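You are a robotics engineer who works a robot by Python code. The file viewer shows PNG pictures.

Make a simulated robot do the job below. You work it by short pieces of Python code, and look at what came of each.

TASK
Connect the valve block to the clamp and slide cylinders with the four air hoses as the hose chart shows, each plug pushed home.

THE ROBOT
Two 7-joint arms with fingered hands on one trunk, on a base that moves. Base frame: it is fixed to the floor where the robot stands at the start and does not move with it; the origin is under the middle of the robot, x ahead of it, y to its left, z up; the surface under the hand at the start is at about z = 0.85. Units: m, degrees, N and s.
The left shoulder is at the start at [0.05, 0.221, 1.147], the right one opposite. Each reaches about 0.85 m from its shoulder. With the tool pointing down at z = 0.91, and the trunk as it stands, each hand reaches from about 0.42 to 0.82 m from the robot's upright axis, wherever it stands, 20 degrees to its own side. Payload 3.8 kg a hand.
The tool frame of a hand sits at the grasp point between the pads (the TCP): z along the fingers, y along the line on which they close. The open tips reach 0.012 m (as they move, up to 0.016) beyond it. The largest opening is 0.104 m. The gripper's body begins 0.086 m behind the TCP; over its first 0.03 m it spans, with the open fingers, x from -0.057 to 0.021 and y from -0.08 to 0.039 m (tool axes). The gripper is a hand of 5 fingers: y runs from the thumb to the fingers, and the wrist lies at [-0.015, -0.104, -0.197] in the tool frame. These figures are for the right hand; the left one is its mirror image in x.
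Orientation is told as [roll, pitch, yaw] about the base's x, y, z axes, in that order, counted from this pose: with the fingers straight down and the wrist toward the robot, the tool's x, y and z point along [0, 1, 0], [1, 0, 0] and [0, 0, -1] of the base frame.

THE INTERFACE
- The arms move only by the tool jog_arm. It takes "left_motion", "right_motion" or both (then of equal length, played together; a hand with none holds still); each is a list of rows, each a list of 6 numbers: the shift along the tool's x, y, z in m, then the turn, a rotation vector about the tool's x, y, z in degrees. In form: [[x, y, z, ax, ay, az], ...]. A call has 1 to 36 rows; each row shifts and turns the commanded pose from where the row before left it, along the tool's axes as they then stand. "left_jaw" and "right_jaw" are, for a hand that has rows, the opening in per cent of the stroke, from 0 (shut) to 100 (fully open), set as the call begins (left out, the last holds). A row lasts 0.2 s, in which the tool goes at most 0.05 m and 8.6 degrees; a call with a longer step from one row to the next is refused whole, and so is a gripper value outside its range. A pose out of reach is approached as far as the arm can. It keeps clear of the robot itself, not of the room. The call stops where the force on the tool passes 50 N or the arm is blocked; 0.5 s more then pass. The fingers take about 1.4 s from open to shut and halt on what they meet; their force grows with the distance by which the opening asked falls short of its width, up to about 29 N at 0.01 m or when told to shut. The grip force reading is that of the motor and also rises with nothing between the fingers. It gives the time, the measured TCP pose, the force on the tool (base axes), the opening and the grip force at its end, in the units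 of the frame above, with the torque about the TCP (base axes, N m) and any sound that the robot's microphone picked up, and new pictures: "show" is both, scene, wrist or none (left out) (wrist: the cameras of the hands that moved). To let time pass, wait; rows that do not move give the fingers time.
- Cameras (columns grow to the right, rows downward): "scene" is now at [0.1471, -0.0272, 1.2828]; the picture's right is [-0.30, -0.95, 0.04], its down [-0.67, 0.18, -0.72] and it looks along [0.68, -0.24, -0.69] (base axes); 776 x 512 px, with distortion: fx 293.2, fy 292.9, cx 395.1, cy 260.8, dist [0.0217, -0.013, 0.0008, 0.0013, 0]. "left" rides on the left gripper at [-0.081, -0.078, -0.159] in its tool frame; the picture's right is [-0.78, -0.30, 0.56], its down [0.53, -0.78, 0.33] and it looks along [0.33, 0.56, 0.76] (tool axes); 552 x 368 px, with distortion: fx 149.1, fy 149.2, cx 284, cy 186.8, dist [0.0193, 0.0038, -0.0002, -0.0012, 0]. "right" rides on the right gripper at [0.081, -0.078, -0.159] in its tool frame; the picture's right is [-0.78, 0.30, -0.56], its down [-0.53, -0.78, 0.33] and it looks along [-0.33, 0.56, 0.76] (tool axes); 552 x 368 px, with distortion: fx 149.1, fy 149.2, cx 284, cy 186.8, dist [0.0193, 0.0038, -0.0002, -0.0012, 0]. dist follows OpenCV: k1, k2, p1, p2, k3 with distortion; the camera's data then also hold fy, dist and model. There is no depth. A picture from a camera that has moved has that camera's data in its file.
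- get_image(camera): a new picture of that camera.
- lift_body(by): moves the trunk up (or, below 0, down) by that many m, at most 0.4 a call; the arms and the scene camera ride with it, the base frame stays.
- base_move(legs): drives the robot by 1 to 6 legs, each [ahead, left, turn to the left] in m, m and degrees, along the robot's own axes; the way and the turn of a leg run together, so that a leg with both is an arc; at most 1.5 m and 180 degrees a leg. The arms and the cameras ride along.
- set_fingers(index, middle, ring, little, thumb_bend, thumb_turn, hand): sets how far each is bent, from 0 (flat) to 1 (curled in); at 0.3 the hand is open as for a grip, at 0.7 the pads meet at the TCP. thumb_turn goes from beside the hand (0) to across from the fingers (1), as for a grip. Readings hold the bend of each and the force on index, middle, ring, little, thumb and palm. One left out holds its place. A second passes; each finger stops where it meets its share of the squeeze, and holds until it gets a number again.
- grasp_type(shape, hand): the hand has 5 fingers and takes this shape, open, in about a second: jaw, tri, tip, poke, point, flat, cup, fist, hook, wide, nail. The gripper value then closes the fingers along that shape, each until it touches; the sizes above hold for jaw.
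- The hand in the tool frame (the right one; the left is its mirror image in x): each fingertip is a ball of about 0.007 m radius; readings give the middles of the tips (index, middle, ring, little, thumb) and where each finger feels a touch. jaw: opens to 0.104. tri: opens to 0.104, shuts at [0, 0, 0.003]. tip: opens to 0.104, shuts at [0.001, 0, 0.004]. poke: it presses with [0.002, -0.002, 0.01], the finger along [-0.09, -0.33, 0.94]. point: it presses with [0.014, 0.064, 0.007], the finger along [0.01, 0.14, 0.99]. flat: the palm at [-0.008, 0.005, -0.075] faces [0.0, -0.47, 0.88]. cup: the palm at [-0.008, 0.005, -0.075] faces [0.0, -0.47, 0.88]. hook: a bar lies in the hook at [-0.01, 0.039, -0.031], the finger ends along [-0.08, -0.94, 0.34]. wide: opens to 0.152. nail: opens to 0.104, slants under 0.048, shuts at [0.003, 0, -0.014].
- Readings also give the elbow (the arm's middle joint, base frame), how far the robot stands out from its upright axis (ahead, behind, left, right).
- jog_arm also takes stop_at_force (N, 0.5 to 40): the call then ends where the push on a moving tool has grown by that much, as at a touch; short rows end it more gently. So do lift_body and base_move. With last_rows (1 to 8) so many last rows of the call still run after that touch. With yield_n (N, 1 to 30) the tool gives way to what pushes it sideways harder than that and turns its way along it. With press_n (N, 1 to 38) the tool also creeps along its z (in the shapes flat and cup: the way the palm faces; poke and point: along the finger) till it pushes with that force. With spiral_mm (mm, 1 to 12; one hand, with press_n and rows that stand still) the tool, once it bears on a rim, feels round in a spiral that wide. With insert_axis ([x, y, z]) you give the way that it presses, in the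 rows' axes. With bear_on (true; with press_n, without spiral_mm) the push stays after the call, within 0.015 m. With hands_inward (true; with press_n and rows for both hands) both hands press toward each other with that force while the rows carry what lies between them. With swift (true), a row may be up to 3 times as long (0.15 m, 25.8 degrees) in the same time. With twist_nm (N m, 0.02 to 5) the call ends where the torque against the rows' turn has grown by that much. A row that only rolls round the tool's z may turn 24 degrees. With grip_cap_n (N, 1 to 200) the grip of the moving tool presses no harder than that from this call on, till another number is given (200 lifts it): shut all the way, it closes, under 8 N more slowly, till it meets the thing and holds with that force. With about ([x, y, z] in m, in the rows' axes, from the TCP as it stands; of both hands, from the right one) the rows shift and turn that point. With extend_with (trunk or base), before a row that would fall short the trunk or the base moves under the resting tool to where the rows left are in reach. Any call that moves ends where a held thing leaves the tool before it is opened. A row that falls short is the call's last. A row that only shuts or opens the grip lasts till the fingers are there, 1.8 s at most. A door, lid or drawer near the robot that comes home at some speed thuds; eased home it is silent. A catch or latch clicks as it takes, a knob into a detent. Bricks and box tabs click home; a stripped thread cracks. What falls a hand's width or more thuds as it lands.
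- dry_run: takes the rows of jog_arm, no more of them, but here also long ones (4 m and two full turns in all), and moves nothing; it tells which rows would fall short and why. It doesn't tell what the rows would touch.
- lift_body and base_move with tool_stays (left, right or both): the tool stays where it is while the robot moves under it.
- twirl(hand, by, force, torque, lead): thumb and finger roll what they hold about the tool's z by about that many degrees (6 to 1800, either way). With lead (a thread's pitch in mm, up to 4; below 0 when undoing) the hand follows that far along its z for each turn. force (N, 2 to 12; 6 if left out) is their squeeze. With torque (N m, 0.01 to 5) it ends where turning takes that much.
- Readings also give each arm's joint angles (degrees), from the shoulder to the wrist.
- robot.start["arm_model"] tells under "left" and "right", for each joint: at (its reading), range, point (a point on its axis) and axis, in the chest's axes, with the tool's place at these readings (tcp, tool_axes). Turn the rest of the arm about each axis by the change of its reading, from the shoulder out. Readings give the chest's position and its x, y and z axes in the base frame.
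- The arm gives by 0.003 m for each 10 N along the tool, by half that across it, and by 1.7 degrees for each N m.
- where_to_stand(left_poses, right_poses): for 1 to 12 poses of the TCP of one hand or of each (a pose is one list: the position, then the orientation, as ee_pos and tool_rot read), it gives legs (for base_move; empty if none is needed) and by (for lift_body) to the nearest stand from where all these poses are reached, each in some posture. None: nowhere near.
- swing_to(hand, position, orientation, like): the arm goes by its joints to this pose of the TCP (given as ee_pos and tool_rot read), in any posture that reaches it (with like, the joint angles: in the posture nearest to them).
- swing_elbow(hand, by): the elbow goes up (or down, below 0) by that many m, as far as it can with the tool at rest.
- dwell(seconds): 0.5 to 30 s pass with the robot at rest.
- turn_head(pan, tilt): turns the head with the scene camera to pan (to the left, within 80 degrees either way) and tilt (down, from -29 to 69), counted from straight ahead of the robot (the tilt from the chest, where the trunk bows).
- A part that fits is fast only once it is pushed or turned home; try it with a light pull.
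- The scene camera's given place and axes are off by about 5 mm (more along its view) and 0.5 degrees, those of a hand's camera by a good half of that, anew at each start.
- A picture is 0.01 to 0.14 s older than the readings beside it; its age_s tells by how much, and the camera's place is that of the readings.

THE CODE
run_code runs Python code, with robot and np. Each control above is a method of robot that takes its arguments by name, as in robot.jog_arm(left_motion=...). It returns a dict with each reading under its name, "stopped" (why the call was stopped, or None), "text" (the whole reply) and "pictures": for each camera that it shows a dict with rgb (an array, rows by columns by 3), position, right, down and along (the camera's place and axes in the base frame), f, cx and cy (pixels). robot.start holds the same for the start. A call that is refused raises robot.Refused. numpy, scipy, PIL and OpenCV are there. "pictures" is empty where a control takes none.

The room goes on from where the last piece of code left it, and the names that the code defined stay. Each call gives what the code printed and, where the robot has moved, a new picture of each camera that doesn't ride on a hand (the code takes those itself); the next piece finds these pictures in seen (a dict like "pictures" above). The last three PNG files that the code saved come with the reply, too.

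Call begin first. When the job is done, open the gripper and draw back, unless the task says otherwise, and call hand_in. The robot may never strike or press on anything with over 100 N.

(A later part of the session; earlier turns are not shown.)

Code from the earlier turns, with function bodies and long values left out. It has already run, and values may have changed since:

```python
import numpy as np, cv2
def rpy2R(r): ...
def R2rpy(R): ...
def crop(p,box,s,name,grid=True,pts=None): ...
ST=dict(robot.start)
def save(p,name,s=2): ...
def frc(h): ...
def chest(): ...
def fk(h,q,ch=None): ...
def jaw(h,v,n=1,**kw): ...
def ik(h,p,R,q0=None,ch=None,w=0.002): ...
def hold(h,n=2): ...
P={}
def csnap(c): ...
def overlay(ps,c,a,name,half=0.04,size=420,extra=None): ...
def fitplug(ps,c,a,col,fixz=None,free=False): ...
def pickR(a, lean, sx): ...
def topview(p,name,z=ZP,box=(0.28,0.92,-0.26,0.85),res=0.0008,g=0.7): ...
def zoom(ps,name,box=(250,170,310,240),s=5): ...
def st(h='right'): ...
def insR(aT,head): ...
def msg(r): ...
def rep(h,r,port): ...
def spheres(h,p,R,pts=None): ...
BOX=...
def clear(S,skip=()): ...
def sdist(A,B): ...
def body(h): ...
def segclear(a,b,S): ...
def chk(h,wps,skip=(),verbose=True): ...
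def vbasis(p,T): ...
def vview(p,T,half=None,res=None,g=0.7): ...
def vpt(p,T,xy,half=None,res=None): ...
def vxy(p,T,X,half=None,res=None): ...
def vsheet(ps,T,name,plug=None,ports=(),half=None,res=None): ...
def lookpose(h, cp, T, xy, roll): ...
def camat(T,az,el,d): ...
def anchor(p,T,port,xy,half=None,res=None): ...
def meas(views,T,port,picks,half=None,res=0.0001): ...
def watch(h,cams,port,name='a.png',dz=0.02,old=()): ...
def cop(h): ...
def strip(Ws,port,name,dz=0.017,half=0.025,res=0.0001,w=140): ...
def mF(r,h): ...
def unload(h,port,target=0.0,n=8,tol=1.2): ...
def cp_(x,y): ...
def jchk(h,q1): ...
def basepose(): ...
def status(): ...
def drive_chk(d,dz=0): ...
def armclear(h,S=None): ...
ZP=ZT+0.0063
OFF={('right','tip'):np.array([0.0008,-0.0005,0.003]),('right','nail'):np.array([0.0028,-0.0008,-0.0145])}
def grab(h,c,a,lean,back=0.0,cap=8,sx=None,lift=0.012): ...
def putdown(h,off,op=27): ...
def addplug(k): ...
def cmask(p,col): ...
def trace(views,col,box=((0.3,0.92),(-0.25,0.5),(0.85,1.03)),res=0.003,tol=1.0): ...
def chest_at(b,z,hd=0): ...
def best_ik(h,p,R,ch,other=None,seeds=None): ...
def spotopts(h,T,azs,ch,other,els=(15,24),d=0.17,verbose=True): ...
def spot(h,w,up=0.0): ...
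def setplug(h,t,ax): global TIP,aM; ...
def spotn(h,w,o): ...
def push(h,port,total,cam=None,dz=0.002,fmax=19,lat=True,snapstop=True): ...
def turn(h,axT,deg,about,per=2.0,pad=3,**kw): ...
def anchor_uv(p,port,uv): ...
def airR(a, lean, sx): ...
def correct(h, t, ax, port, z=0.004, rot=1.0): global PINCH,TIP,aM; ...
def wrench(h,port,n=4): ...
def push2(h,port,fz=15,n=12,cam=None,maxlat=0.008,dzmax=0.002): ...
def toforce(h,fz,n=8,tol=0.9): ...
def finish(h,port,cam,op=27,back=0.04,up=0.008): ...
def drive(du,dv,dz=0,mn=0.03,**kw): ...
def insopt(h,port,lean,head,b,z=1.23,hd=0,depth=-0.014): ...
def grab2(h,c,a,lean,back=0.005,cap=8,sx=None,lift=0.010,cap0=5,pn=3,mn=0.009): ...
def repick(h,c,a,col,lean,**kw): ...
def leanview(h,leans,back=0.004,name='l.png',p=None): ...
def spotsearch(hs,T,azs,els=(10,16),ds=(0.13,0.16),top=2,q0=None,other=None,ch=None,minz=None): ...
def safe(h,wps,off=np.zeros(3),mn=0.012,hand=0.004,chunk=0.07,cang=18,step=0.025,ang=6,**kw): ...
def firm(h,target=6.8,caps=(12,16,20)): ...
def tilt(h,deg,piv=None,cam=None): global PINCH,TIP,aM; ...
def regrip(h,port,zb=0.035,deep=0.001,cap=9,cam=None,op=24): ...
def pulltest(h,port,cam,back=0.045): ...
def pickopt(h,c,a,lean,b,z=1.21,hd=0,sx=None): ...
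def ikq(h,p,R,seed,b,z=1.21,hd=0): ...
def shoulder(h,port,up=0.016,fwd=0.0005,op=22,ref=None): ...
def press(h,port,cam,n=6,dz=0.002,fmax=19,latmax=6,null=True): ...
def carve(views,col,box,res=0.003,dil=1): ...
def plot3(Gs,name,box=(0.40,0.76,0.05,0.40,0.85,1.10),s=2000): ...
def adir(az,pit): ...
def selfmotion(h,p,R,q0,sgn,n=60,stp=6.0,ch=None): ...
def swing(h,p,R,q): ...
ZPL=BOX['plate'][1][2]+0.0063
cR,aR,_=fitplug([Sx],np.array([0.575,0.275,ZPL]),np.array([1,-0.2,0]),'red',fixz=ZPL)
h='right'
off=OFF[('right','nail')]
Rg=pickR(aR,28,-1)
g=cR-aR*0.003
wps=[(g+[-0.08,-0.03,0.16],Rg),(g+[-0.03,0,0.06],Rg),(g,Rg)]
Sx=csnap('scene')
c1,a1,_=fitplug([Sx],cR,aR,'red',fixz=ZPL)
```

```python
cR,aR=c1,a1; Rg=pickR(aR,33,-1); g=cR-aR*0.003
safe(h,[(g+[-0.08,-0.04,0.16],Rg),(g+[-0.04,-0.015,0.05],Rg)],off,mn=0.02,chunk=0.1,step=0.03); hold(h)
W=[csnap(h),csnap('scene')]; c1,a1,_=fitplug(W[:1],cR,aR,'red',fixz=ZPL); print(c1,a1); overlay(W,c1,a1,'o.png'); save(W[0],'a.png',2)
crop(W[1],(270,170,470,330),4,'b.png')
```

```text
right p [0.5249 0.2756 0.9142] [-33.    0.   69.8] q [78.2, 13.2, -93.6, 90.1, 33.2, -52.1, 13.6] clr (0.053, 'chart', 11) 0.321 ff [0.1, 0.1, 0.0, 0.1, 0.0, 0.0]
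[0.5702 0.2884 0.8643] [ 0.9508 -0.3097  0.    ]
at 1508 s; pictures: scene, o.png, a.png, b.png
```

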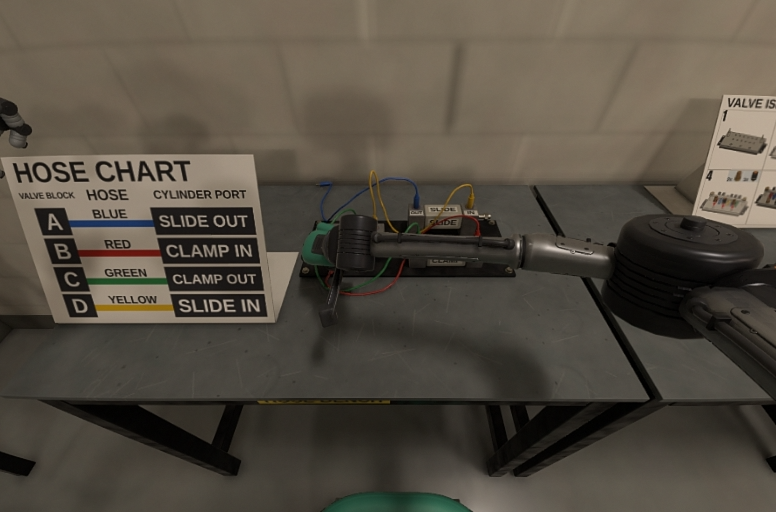

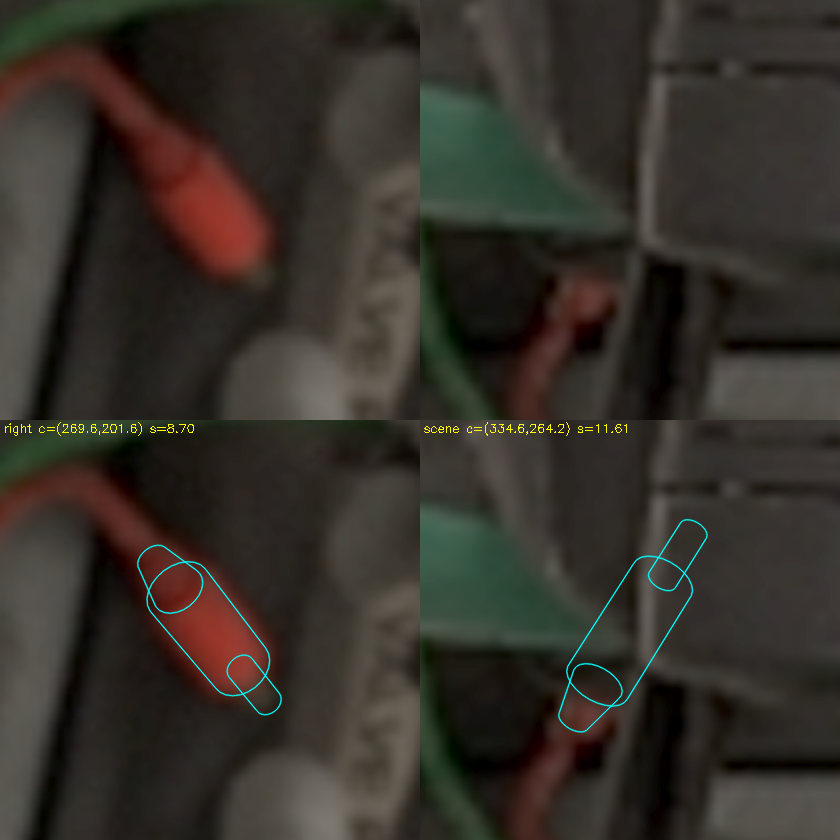

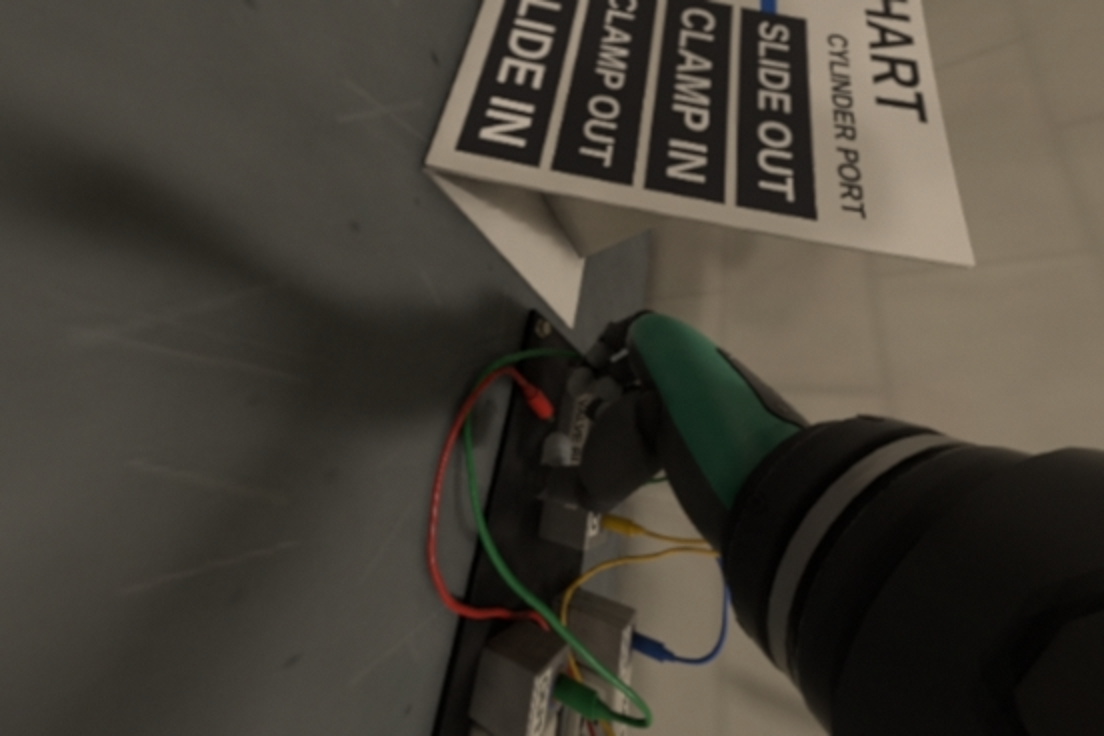

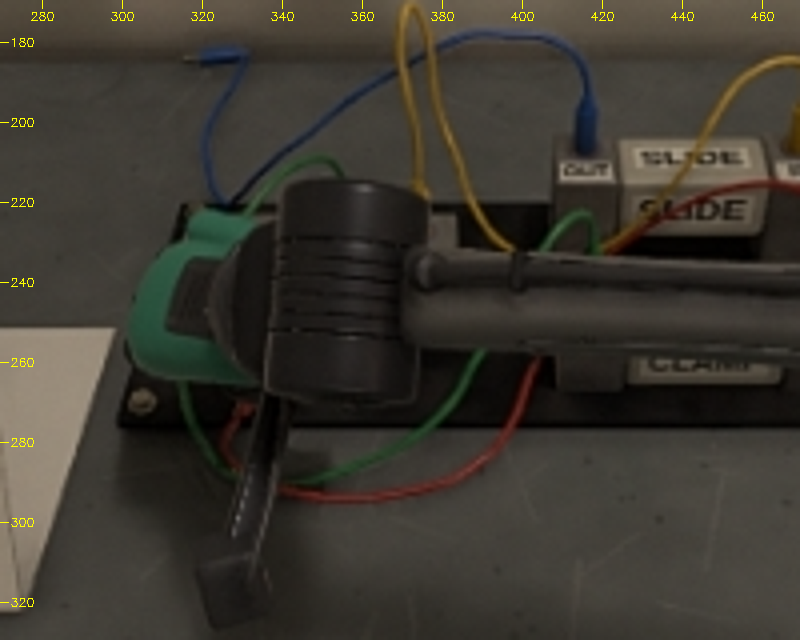

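```python
cR=np.array([0.569,0.2884,ZPL]); aR=a1; ZP0=ZP
try:
    ZP=ZPL
    safe(h,[(cR-aR*0.018+[0,-0.003,0.03],pickR(aR,33,-1))],off,mn=0.015,step=0.012,stop_at_force=4)
    res=grab2(h,cR,aR,33,back=0.002,cap=8,cap0=8)
finally: ZP=ZP0
save(csnap(h),'a.png',2)
```

```text
right p [0.5525 0.2889 0.8941] [-32.9   0.1  71.9] q [77.2, 8.4, -94.2, 79.3, 36.4, -45.5, 7.6] clr (0.048, 'chart', 11) 0.326 ff [0.0, 0.0, 0.0, 0.0, 0.1, 0.0]
right p [0.5656 0.288  0.8884] [-33.1  -0.2  72. ] q [76.9, 7.2, -94.1, 75.3, 37.6, -42.9, 5.4] clr (0.055, 'valve', 11) 0.333 ff [0.1, 0.0, 0.1, 0.0, 0.0, 0.0]
err [-1.4 -0.9 -9.5]
touch z [0.866  0.8669] True [0.3, 0.0, 0.0, 0.0, 0.7, 0.0]
1515.7 None 0.0283 0.0 [2.8, 0.0, 0.0, 0.0, 0.1, 0.1] [[0.0063, 0.0179, -0.0062], None, None, None, None]
[0.8662 0.867 ] [ 0.3991 -1.2731  3.7   ]
1517.8 None 0.0086 7.8 [10.0, 0.0, 0.0, 0.1, 8.4, 0.0] [[0.0027, 0.0049, -0.0099], None, None, None, [0.001, -0.0083, -0.0107]]
[0.8664 0.8677] [0.4819 0.1668 3.8   ]
1518.8 None 0.0081 3.4 [3.3, 0.0, 0.1, 0.0, 3.4, 0.1] [[0.0038, 0.0054, -0.0116], None, None, None, [0.0012, -0.0079, -0.0129]]
1519.5 None 0.0081 3.1 [3.3, 0.0, 0.0, 0.1, 3.4, 0.0] [[0.0042, 0.0049, -0.0126], None, None, None, [0.0025, -0.0072, -0.0132]]
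at 1520 s; pictures: scene, g.png, a.png
```

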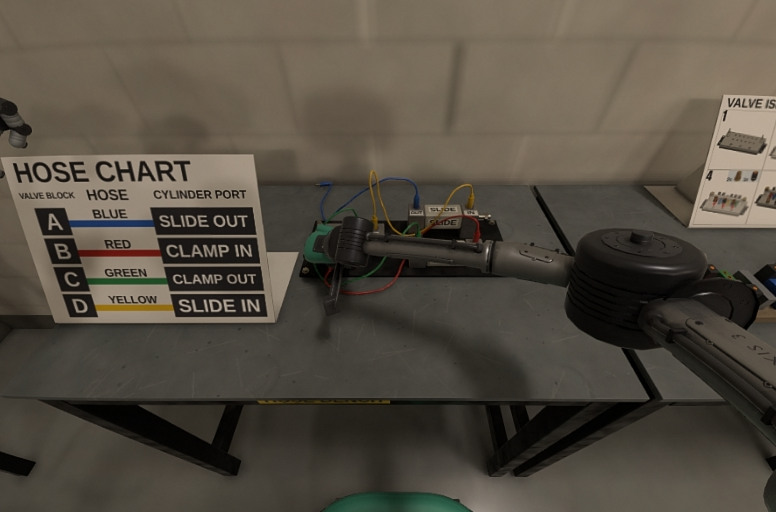

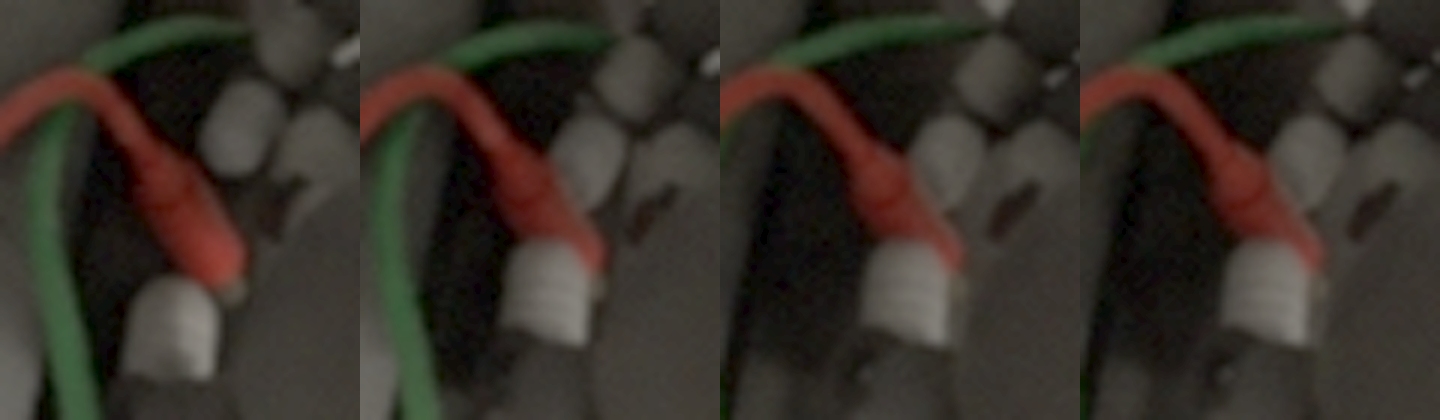

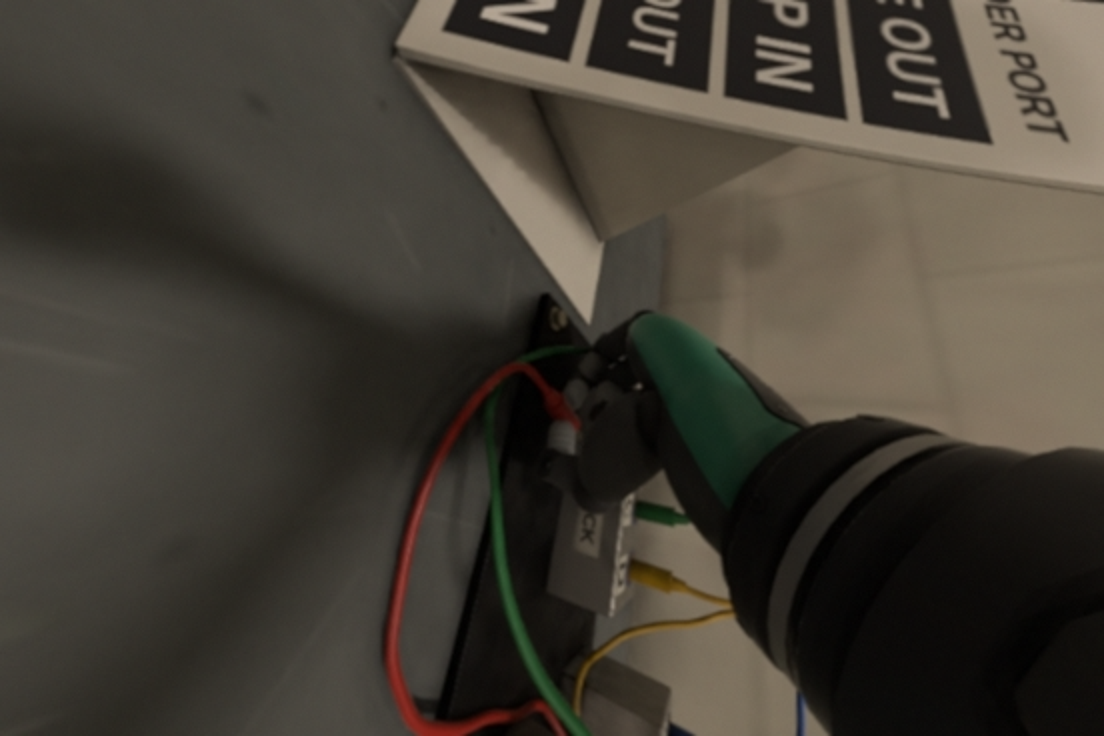

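```python
firm(h,caps=(12,))
wp=[([0.535,0.275,0.915],pickR(adir(-10,0),33,-1)),([0.485,0.26,0.915],pickR(adir(20,0),33,-1)),([0.45,0.255,0.89],pickR(adir(50,0),33,-1)),([0.425,0.255,0.87],pickR(adir(75,0),33,-1))]
for i in (2,3,4): chk(h,[(np.array(w[0])-w[1]@off,w[1]) for w in wp[:i]])
Ss=[]
for w in wp[:2]:
    ok=safe(h,[w],off,chunk=0.1,cang=20,step=0.012,ang=5); print(ok,frc(h)); Ss.append(csnap(h))
    if not ok or min(ST[h+'_finger forces'][0],ST[h+'_finger forces'][4])<2: break
zoom(Ss,'a.png',box=(130,120,380,368),s=3); st(h)
```

```text
12 1520.1 None 0.0076 5.4 [5.2, 0.1, 0.1, 0.1, 5.2, 0.0] [[0.0033, 0.0052, -0.011], None, None, None, [0.0022, -0.0078, -0.0123]]
chk [('plate', (0.018, 0)), ('table', (0.026, 0)), ('valve', (0.042, 7))] arm-arm 0.326 ikerr 0.0 q [ 81.  24. -95.  93.  83. -32. -55.] | every row is in reach
chk [('plate', (0.018, 0)), ('table', (0.021, 0)), ('valve', (0.042, 7))] arm-arm 0.326 ikerr 0.0 q [  71.   22.  -85.   83.  109.  -52. -106.] | every row is in reach
chk [('table', (0.001, 0)), ('plate', (0.018, 0)), ('valve', (0.042, 7))] arm-arm 0.326 ikerr 0.0 q [  70.   13.  -84.   69.  116.  -72. -132.] | every row is in reach
right p [0.5346 0.2755 0.9162] [-33.1  -0.3  80.1] q [79.3, 15.1, -93.7, 87.7, 42.8, -42.4, -1.3] clr (0.057, 'chart', 11) 0.325 ff [5.0, 0.1, 0.0, 0.0, 5.1, 0.0]
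True [-0.3542  0.6038  0.1   ]
right p [0.4839 0.261  0.9161] [-32.5   0.1 109.9] q [85.1, 23.5, -100.0, 93.1, 85.8, -29.3, -53.9] clr (0.09, 'chart', 11) 0.336 ff [4.9, 0.0, 0.1, 0.0, 4.9, 0.1]
True [ 0.1575  0.3243 -0.3   ]
1523.7 None 0.0076 5.4 [4.9, 0.0, 0.1, 0.0, 4.9, 0.1] [[0.0026, 0.0048, -0.0109], None, None, None, [0.0014, -0.0083, -0.0121]]
at 1524 s; pictures: scene, a.png
```

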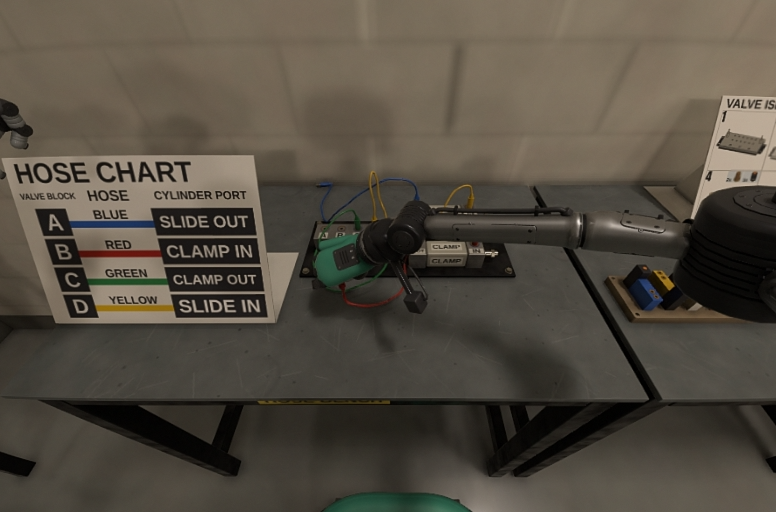

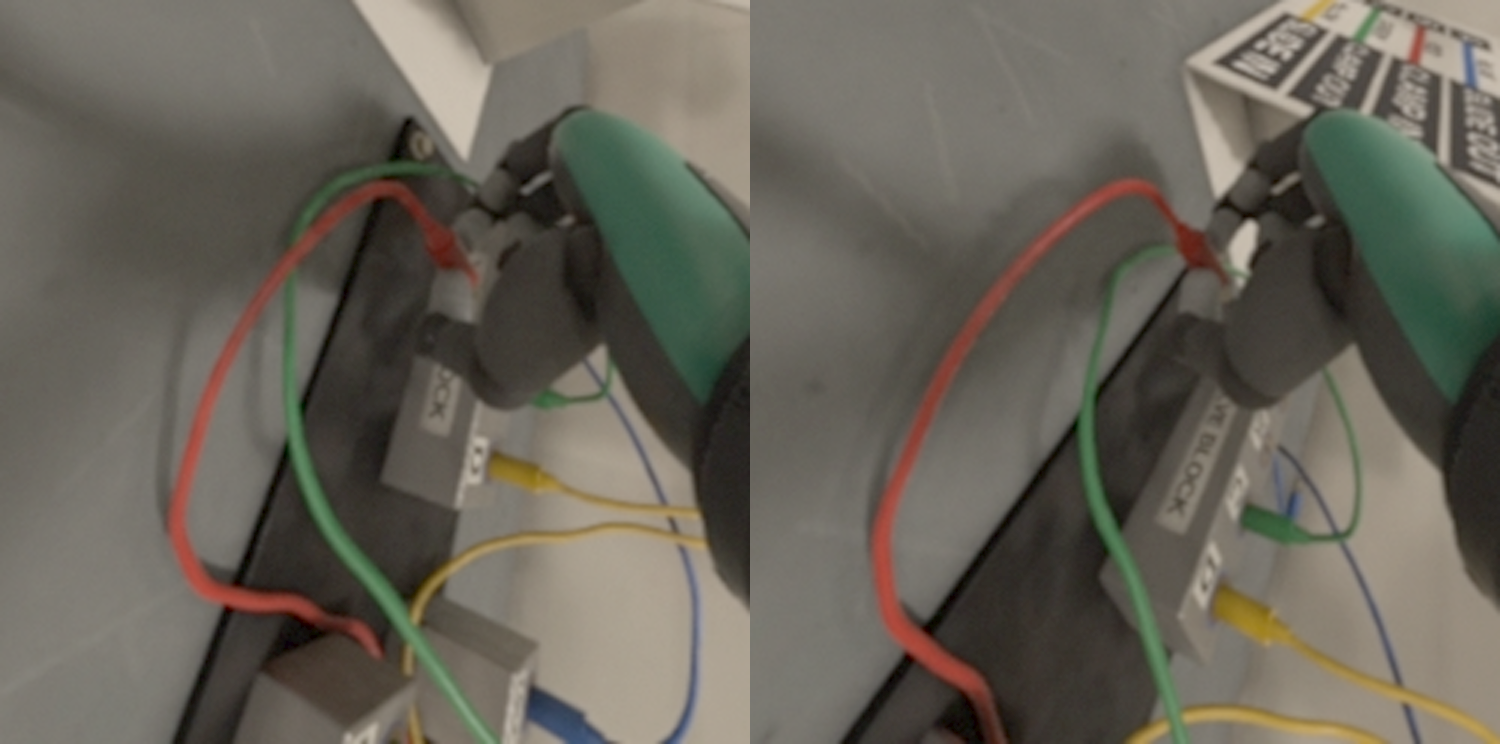

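```python
wp=[([0.45,0.26,0.89],pickR(adir(50,0),33,-1)),([0.425,0.27,0.872],pickR(adir(75,0),33,-1))]
for w in wp:
    ok=safe(h,[w],off,chunk=0.1,cang=20,step=0.012,ang=5,hand=-0.01); print(ok,frc(h))
    if not ok or min(ST[h+'_finger forces'][0],ST[h+'_finger forces'][4])<2: break
else:
    W0=csnap(h); putdown(h,off); hold(h,3); W1=csnap(h)
    zoom([W0,W1],'a.png',box=(130,100,380,348),s=3)
```

```text
right p [0.4498 0.2604 0.8899] [-33.2  -0.2 140.2] q [74.1, 21.1, -88.9, 82.9, 112.4, -49.7, -107.4] clr (0.079, 'table', 11) 0.357 ff [4.9, 0.1, 0.1, 0.0, 4.9, 0.0]
True [ 0.8418  0.1461 -0.5   ]
right p [0.4269 0.2707 0.8725] [-33.    0.2 164.9] q [72.5, 10.9, -87.4, 67.5, 118.9, -70.0, -132.3] clr (0.062, 'table', 11) 0.369 ff [4.7, 0.0, 0.1, 0.0, 4.7, 0.0]
True [ 0.4669  0.3899 -0.6   ]
at 1535 s; pictures: scene, a.png
```

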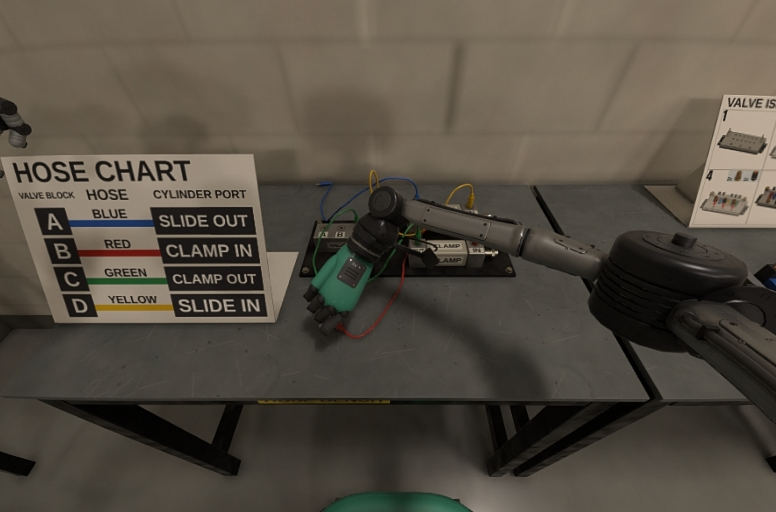

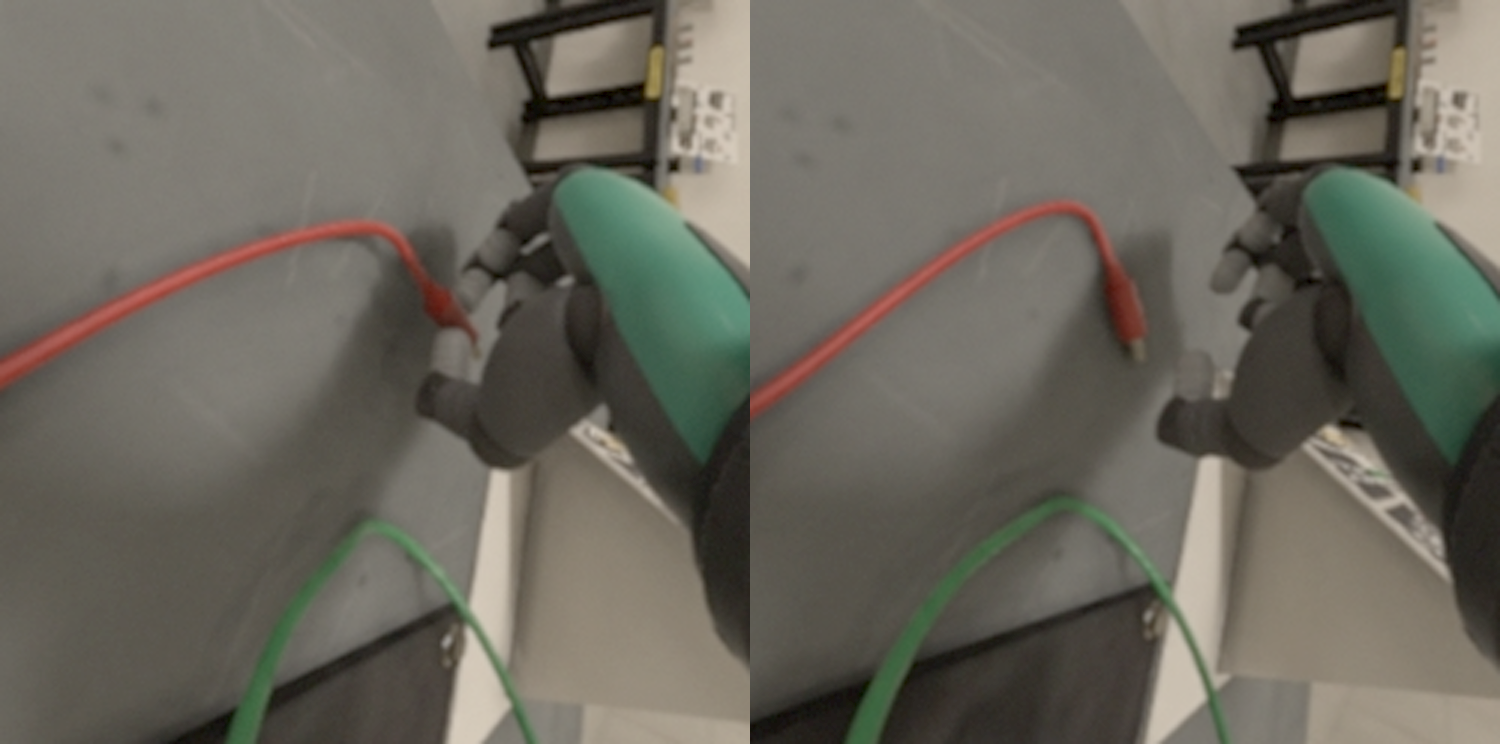

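```python
cR,aR,_=fitplug([W1],np.array([0.425,0.275,ZP]),adir(55,0),'red',fixz=ZP); print(cR,aR,np.degrees(np.arctan2(aR[1],aR[0])))
safe(h,[([0.43,0.25,0.99],pickR(adir(50,0),33,-1)),([0.46,0.15,1.10],rpy2R([-40,-5,100])),([0.55,0.08,1.17],rpy2R([-60,-15,80]))],mn=0.02,chunk=0.1,cang=25,step=0.035,ang=8)
Sx=csnap('scene'); c1,a1,_=fitplug([Sx],cR,aR,'red',fixz=ZP); print(c1,a1); topview(Sx,'a.png',z=ZP,box=(0.34,0.70,0.05,0.42),res=0.0005)
for b in [(0.006,0.155),(-0.1,0.155),(-0.1,0.05),(0,0.05),(0,-0.05),(-0.1,-0.05),(-0.1,0.25)]:
    print(b,[pickopt('left',cR,aR,40,b,z) for z in (1.21,1.28)])
```

```text
[0.4253 0.2707 0.8563] [0.6478 0.7618 0.    ] 49.62167393275068
right p [0.5494 0.0789 1.1715] [-60.3 -14.9  80.1] q [90.4, 59.6, -78.4, 125.7, 37.2, -37.0, -2.1] clr (0.266, 'other', 20) 0.441 ff [0.0, 0.0, 0.0, 0.0, 0.0, 0.0]
[0.4261 0.2681 0.8563] [0.6697 0.7427 0.    ]
(0.006, 0.155) [(0.042, 'table', [44, 47, -79, 126, -5, -78, 29]), (0.042, 'table', [40, 44, -84, 114, -11, -70, 35])]
(-0.1, 0.155) [(0.042, 'table', [54, 40, -77, 107, 5, -67, 24]), (0.042, 'table', [50, 36, -83, 95, -1, -59, 31])]
(-0.1, 0.05) [(0.042, 'table', [49, 57, -71, 111, 9, -55, 20]), (0.042, 'table', [47, 51, -80, 99, 1, -48, 29])]
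(0, 0.05) [(0.042, 'table', [35, 67, -68, 130, -2, -61, 28]), (0.042, 'table', [33, 61, -76, 117, -11, -55, 35])]
(0, -0.05) [(0.042, 'table', [24, 84, -57, 127, 0, -43, 33]), (0.042, 'table', [27, 74, -69, 115, -12, -40, 39])]
(-0.1, -0.05) [(0.042, 'table', [45, 70, -67, 109, 15, -40, 16]), (0.042, 'table', [47, 62, -80, 97, 3, -34, 29])]
(-0.1, 0.25) [(0.042, 'table', [57, 24, -81, 98, 4, -74, 27]), (0.042, 'table', [51, 20, -85, 85, -2, -65, 32])]
at 1541 s; pictures: scene, a.png
```

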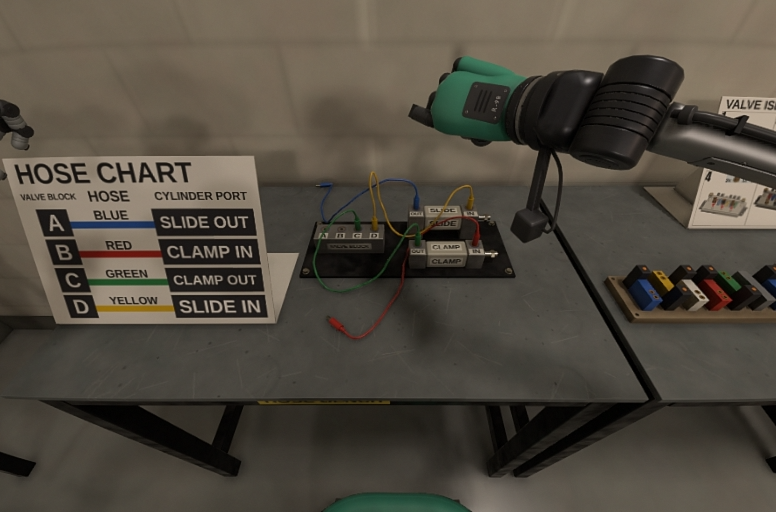

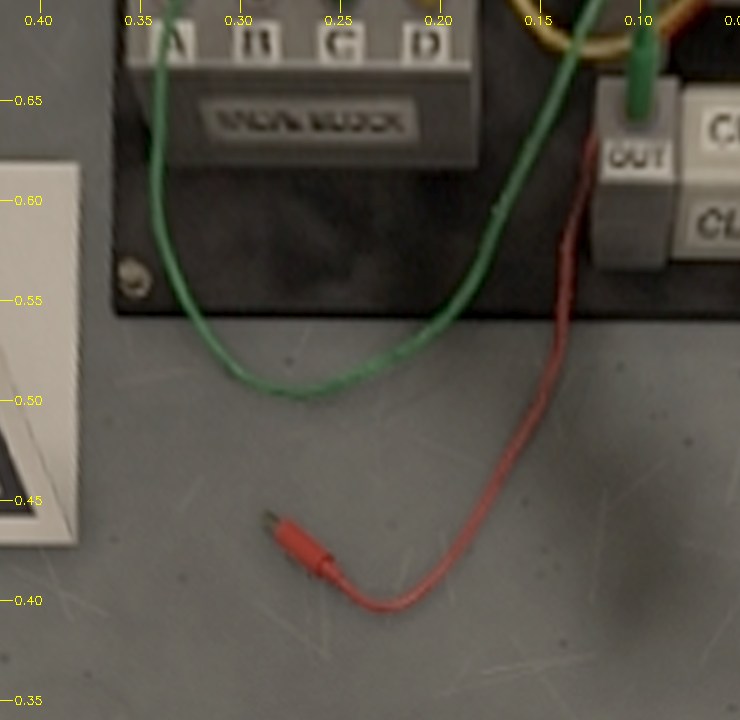

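```python
def jcheck(h,qs,n=16):
    o='left' if h=='right' else 'right'; B=body(o); ch=chest(); q0=np.array(ST[h+'_joint angles']); worst=(9,); md=9
    for q1 in qs:
        for t in np.linspace(0,1,n+1)[1:]:
            q=q0+(np.array(q1)-q0)*t; pp,RR,pts=fk(h,q,ch); Sp=spheres(h,pp,RR,pts); k,v=list(clear(Sp).items())[0]
            if v[0]<worst[0]: worst=(v[0],k,v[1],np.round(pp,2))
            md=min(md,sdist(Sp,B))
        q0=np.array(q1)
    print('jcheck',worst,'arm-arm',round(md,3)); return min(worst[0],md)
def jmove(h,q1,per=35):
    q0=np.array(ST[h+'_joint angles']); n=int(np.ceil(np.abs(q1-q0).max()/per)); ch=chest()
    for t in np.linspace(0,1,n+1)[1:]:
        q=q0+(q1-q0)*t; pp,RR,_=fk(h,q,ch); r=swing(h,pp,RR,q); qn=np.array(ST[h+'_joint angles'])
        print(np.round(qn),'dev',np.round(np.abs(qn-q).max()),r['stopped'] or '')
        if r['stopped'] or np.abs(qn-q).max()>35: return False
    return True
drive(-0.04,-0.135)
h='left'; off=OFF[('left','nail')]; Rg=pickR(aR,40,1); g=cR-aR*0.006
ph=g+[-0.01,-0.01,0.13]-Rg@off
qh=ik(h,ph,Rg,[35,65,-60,122,3,-50,25])[0]; print(qh); jcheck(h,[qh])
q,e1,e2,pts=ik(h,g-Rg@off,Rg,qh); Sp=spheres(h,g-Rg@off,Rg,pts); print(q,list(clear(Sp[1:]).items())[:3])
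```

```text
None 
base (array([-0.0346,  0.0207]), -1.1000000000000014) chest [-0.0425  0.0233  1.215 ] [-0.286, 0.171]
left [0.4139 0.4715 1.17  ] [ 10. -30. -35.] [76.6, 112.9, -64.8, 108.9, 142.3, -38.7, -56.5] [('chart', (0.158, 0)), ('foot', (0.301, 3)), ('table', (0.302, 3))]
right [ 0.5102 -0.0528  1.1705] [-60. -15.  80.] [90.4, 59.6, -78.4, 125.7, 37.2, -37.1, -2.1] [('plugCI', (0.234, 0)), ('plugSI', (0.262, 0)), ('clamp', (0.266, 0))]
arm-arm 0.443
[ 43.7705  74.1079 -53.6127 138.7454  23.7118 -67.9731  16.2544]
jcheck (0.076, 'chart', 7, array([0.4 , 0.35, 0.98])) arm-arm 0.243
[ 31.9693  67.3727 -61.6275 124.3731   1.8667 -55.4777  24.3459] [('table', (-0.003, 1)), ('plate', (0.079, 3)), ('chart', (0.084, 2))]
at 1542 s; pictures: scene
```

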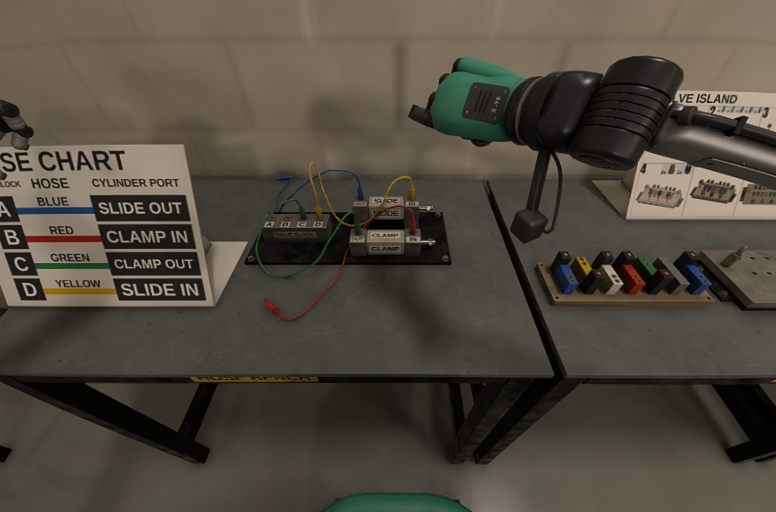

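```python
ph=g+[-0.005,-0.005,0.09]-Rg@off; qh=ik(h,ph,Rg,[38,68,-58,128,8,-58,22])[0]; print(qh)
if jcheck(h,[qh])>0.04 and jmove(h,qh):
    safe(h,[(g+[0,0,0.04],Rg)],off,mn=0.015); hold(h)
    W=[csnap(h),csnap('scene')]; c1,a1,_=fitplug(W[:1],cR,aR,'red',fixz=ZP); print(c1,a1); overlay(W,c1,a1,'o.png')
```

```text
[ 39.8454  73.0221 -56.7084 135.0039  16.683  -63.4755  18.6129]
jcheck (0.056, 'chart', 7, array([0.4 , 0.36, 0.95])) arm-arm 0.267
[ 62. 104. -58. 115. 113. -44. -39.] dev 5.0 
[ 54.  93. -56. 122.  81. -51. -19.] dev 5.0 
[ 50.  83. -59. 129.  49. -57.  -0.] dev 1.0 
[ 41.  73. -57. 135.  17. -64.  19.] dev 1.0 
left p [0.4195 0.2663 0.8947] [ 39.8   0.  -40.6] q [35.6, 70.8, -60.0, 129.1, 8.7, -57.7, 21.9] clr (0.08, 'table', 11) 0.298 ff [0.0, 0.0, 0.0, 0.0, 0.1, 0.1]
[0.4267 0.2674 0.8563] [0.6793 0.7338 0.    ]
at 1549 s; pictures: scene, o.png
```

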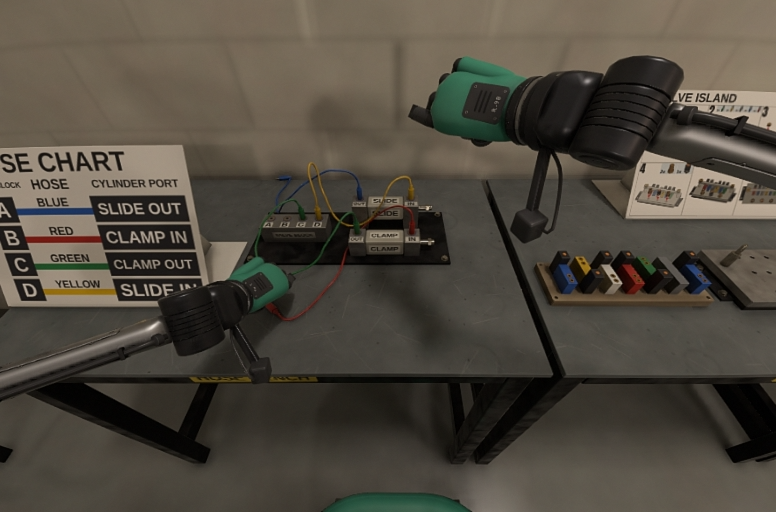

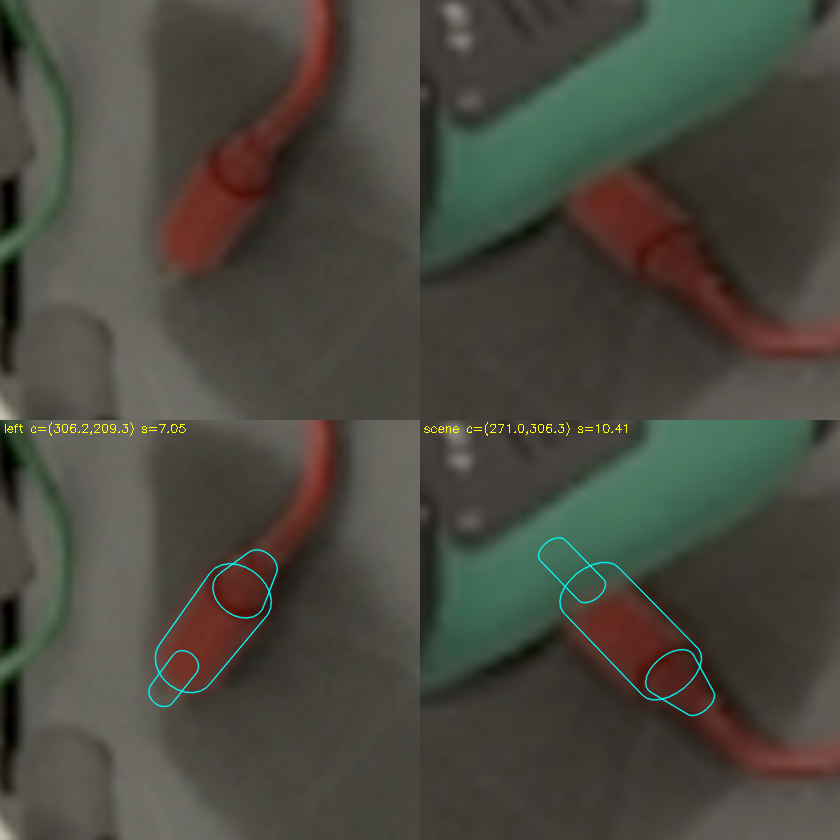

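```python
cR,aR=c1,a1
res=grab2(h,cR,aR,40,back=0.006,cap=8,cap0=8)
if res is not None:
    firm(h,caps=(13,)); leanview(h,[31,37,43],back=0.005)
```

```text
left p [0.4251 0.2638 0.8821] [ 40.2   0.2 -42.8] q [35.0, 69.7, -60.9, 127.0, 7.2, -55.1, 20.6] clr (0.067, 'table', 11) 0.303 ff [0.0, 0.0, 0.1, 0.1, 0.1, 0.0]
err [ -0.3   1.1 -10.2]
touch z [0.8583 0.8585] True [1.1, 0.0, 0.0, 0.0, 0.0, 0.0]
1553.8 None 0.029 0.0 [1.1, 0.0, 0.0, 0.0, 2.4, 0.1] [[-0.0058, 0.0177, -0.0073], None, None, None, [-0.0083, -0.017, -0.0081]]
[0.8577 0.8582] [-0.4163 -0.4761  4.3   ]
1555.9 None 0.0085 8.5 [8.9, 0.0, 0.0, 0.0, 6.7, 0.1] [[-0.0035, 0.0056, -0.0094], None, None, None, [-0.0029, -0.0083, -0.011]]
[0.8581 0.8601] [ 1.196  -0.4577  3.9   ]
1556.8 None 0.0076 3.5 [3.0, 0.0, 0.0, 0.0, 3.1, 0.0] [[-0.0032, 0.0056, -0.0119], None, None, None, [-0.0027, -0.0073, -0.0127]]
1557.6 None 0.0076 3.2 [3.1, 0.0, 0.0, 0.0, 3.1, 0.0] [[-0.0026, 0.0046, -0.0122], None, None, None, [-0.003, -0.0077, -0.0135]]
13 1558.4 None 0.0084 6.2 [5.1, 0.0, 0.0, 0.0, 5.1, 0.0] [[-0.0013, 0.006, -0.0104], None, None, None, [-0.0022, -0.008, -0.012]]
at 1558 s; pictures: scene, g.png, l.png
```

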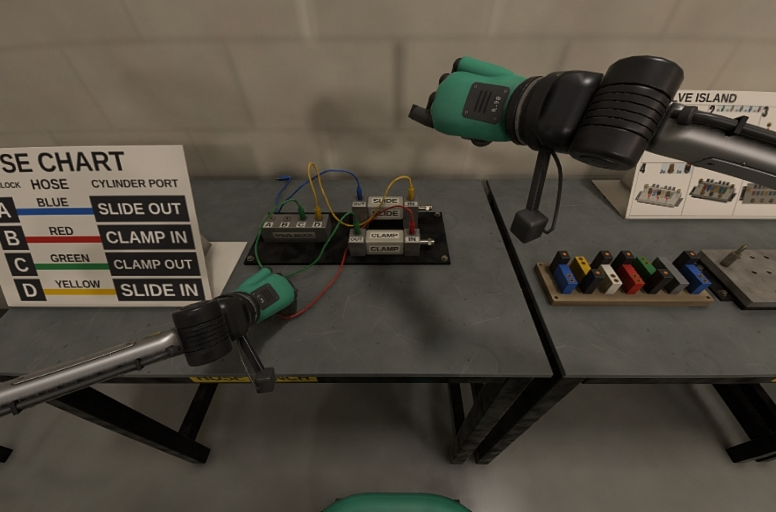

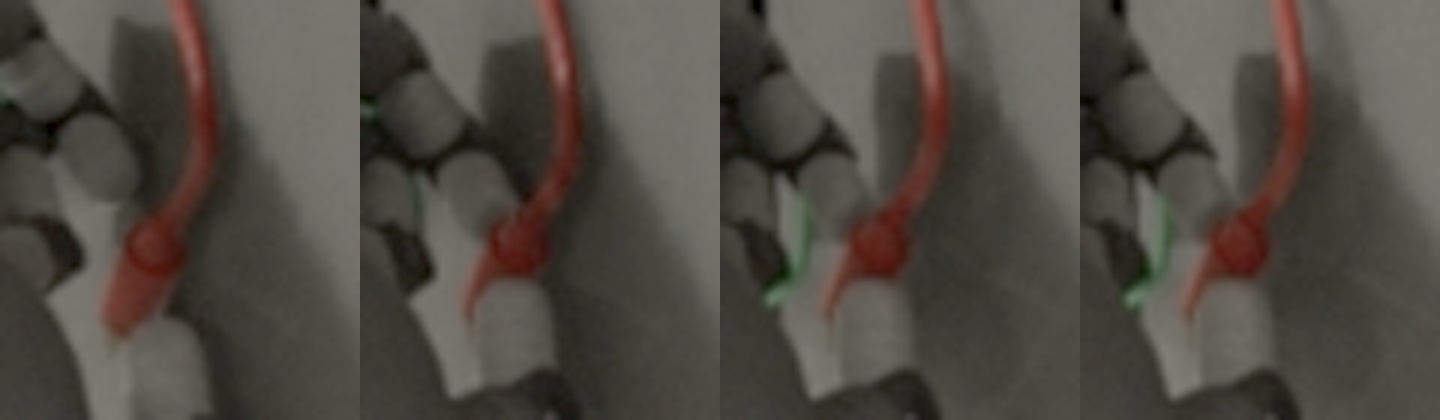

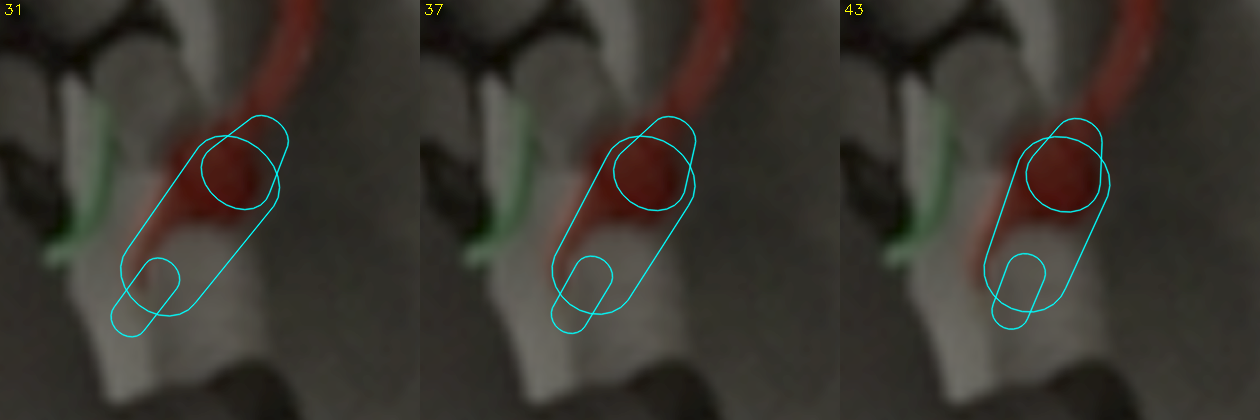

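```python
l_=np.radians(36); aM=np.array([np.cos(l_),0,np.sin(l_)]); PINCH=np.array([-0.002,-0.0015,-0.011]); TIP=PINCH+aM*0.0325+[0,0.0005,0]; print(TIP)
tgt=P['B']; T=tgt+[0,0,0.02]; Rf=insR(aM,-34)
wp=[([0.44,0.26,0.90],airR(adir(70,10),36,1)),([0.47,0.255,0.94],airR(adir(100,30),36,1)),([0.54,0.255,0.985],airR(adir(120,50),36,1)),([0.625,0.27,1.005],airR(adir(130,62),36,1)),([0.652,0.28,0.985],airR(adir(140,76),36,1)),(tgt+[0,0,0.018]-Rf@(TIP-PINCH),Rf)]
for i in range(1,7): print(np.round(R2rpy(wp[i-1][1])),end=' '); chk(h,[(np.array(w[0])-w[1]@PINCH,w[1]) for w in wp[:i]])
```

```text
[ 0.0243 -0.001   0.0081]
[ 26.   0. -20.] chk [('table', (0.011, 0)), ('plate', (0.073, 4)), ('chart', (0.089, 7))] arm-arm 0.247 ikerr 0.0 q [ 39.  61. -54. 123.  21. -73.  32.] | every row is in reach
[ 6.  0. 10.] chk [('table', (0.011, 0)), ('chart', (0.067, 8)), ('plate', (0.073, 4))] arm-arm 0.167 ikerr 0.0 q [ 42.  52. -44. 116.  30. -86.  54.] | every row is in reach
[-14.  -0.  30.] chk [('table', (0.011, 0)), ('chart', (0.044, 8)), ('plate', (0.073, 4))] arm-arm 0.151 ikerr 0.0 q [ 45.  45. -36. 105.  31. -84.  70.] | every row is in reach
[-26.   0.  40.] chk [('table', (0.011, 0)), ('chart', (0.04, 11)), ('plugC', (0.05, 0))] arm-arm 0.151 ikerr 0.0 q [ 52.  36. -34.  87.  27. -75.  75.] | every row is in reach
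[-40.   0.  50.] chk [('table', (0.011, 0)), ('plugC', (0.036, 0)), ('chart', (0.04, 11))] arm-arm 0.151 ikerr 0.0 q [ 45.  34. -30.  85.  18. -63.  90.] | every row is in reach
[-54.   0.  56.] chk [('table', (0.011, 0)), ('plugC', (0.012, 2)), ('valve', (0.024, 7))] arm-arm 0.151 ikerr 0.0 q [ 34.  31. -25.  88.   4. -50. 106.] | every row is in reach
at 1558 s; pictures: scene
```

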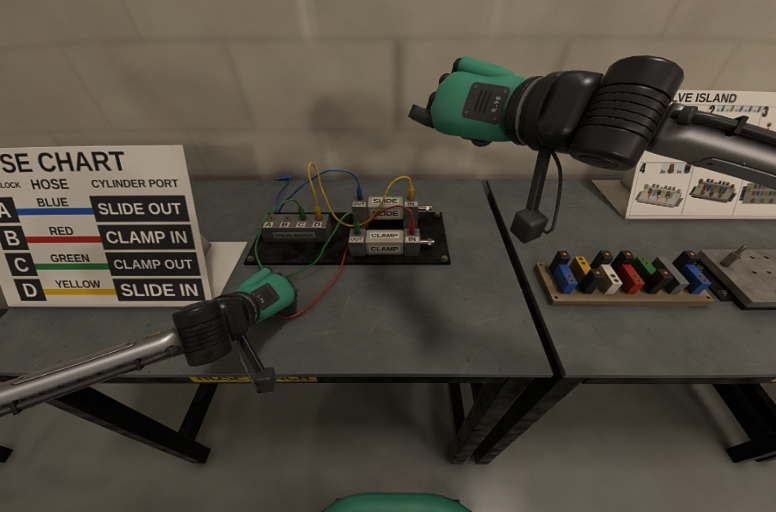

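```python
def carry(h,wp,minf=2.5,**kw):
    Ls=[];Ss=[]
    for w in wp:
        ok=safe(h,[w],PINCH,chunk=0.1,cang=25,step=0.02,ang=6,**kw); tc=ST[h+'_touch']; print('   ',ok,ST[h+'_opening'],tc[0],tc[4]); Ls.append(csnap(h)); Ss.append(csnap('scene'))
        if not ok or min(ST[h+'_finger forces'][0],ST[h+'_finger forces'][4])<minf: break
    return Ls,Ss
Ls,Ss=carry(h,wp[:4])
zoom(Ls,'a.png',box=(240,150,350,270),s=3); zoom(Ss[-2:],'b.png',box=(200,110,440,330),s=3); leanview(h,[25,31,37],back=0.005)
```

```text
left p [0.4398 0.259  0.8999] [ 25.6   0.  -20. ] q [38.4, 60.6, -53.5, 123.1, 20.6, -72.9, 31.8] clr (0.094, 'table', 11) 0.246 ff [5.0, 0.0, 0.0, 0.0, 5.2, 0.1]
    True 0.0083 [-0.001, 0.0045, -0.01] [-0.0021, -0.0085, -0.0119]
left p [0.4708 0.2565 0.9397] [ 5.9  0.  10.2] q [41.6, 52.4, -43.9, 115.8, 29.2, -86.0, 54.2] clr (0.081, 'chart', 11) 0.168 ff [5.2, 0.1, 0.1, 0.0, 5.2, 0.1]
    True 0.0083 [-0.001, 0.0052, -0.0098] [-0.0003, -0.0081, -0.0128]
left p [0.5386 0.2544 0.9847] [-13.6  -0.2  30. ] q [44.5, 44.4, -35.2, 105.5, 29.9, -84.9, 69.6] clr (0.053, 'chart', 11) 0.154 ff [4.5, 0.0, 0.0, 0.0, 4.8, 0.0]
    True 0.0082 [-0.0021, 0.0046, -0.0111] [-0.002, -0.0076, -0.0123]
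left p [0.6262 0.2714 1.0036] [-26.    0.6  39.7] q [51.3, 36.3, -32.9, 87.4, 27.5, -75.2, 73.9] clr (0.042, 'chart', 12) 0.205 ff [5.2, 0.0, 0.0, 0.0, 5.2, 0.0]
    True 0.0076 [-0.0024, 0.0049, -0.01] [-0.0023, -0.0079, -0.0104]
at 1567 s; pictures: scene, a.png, b.png, l.png
```

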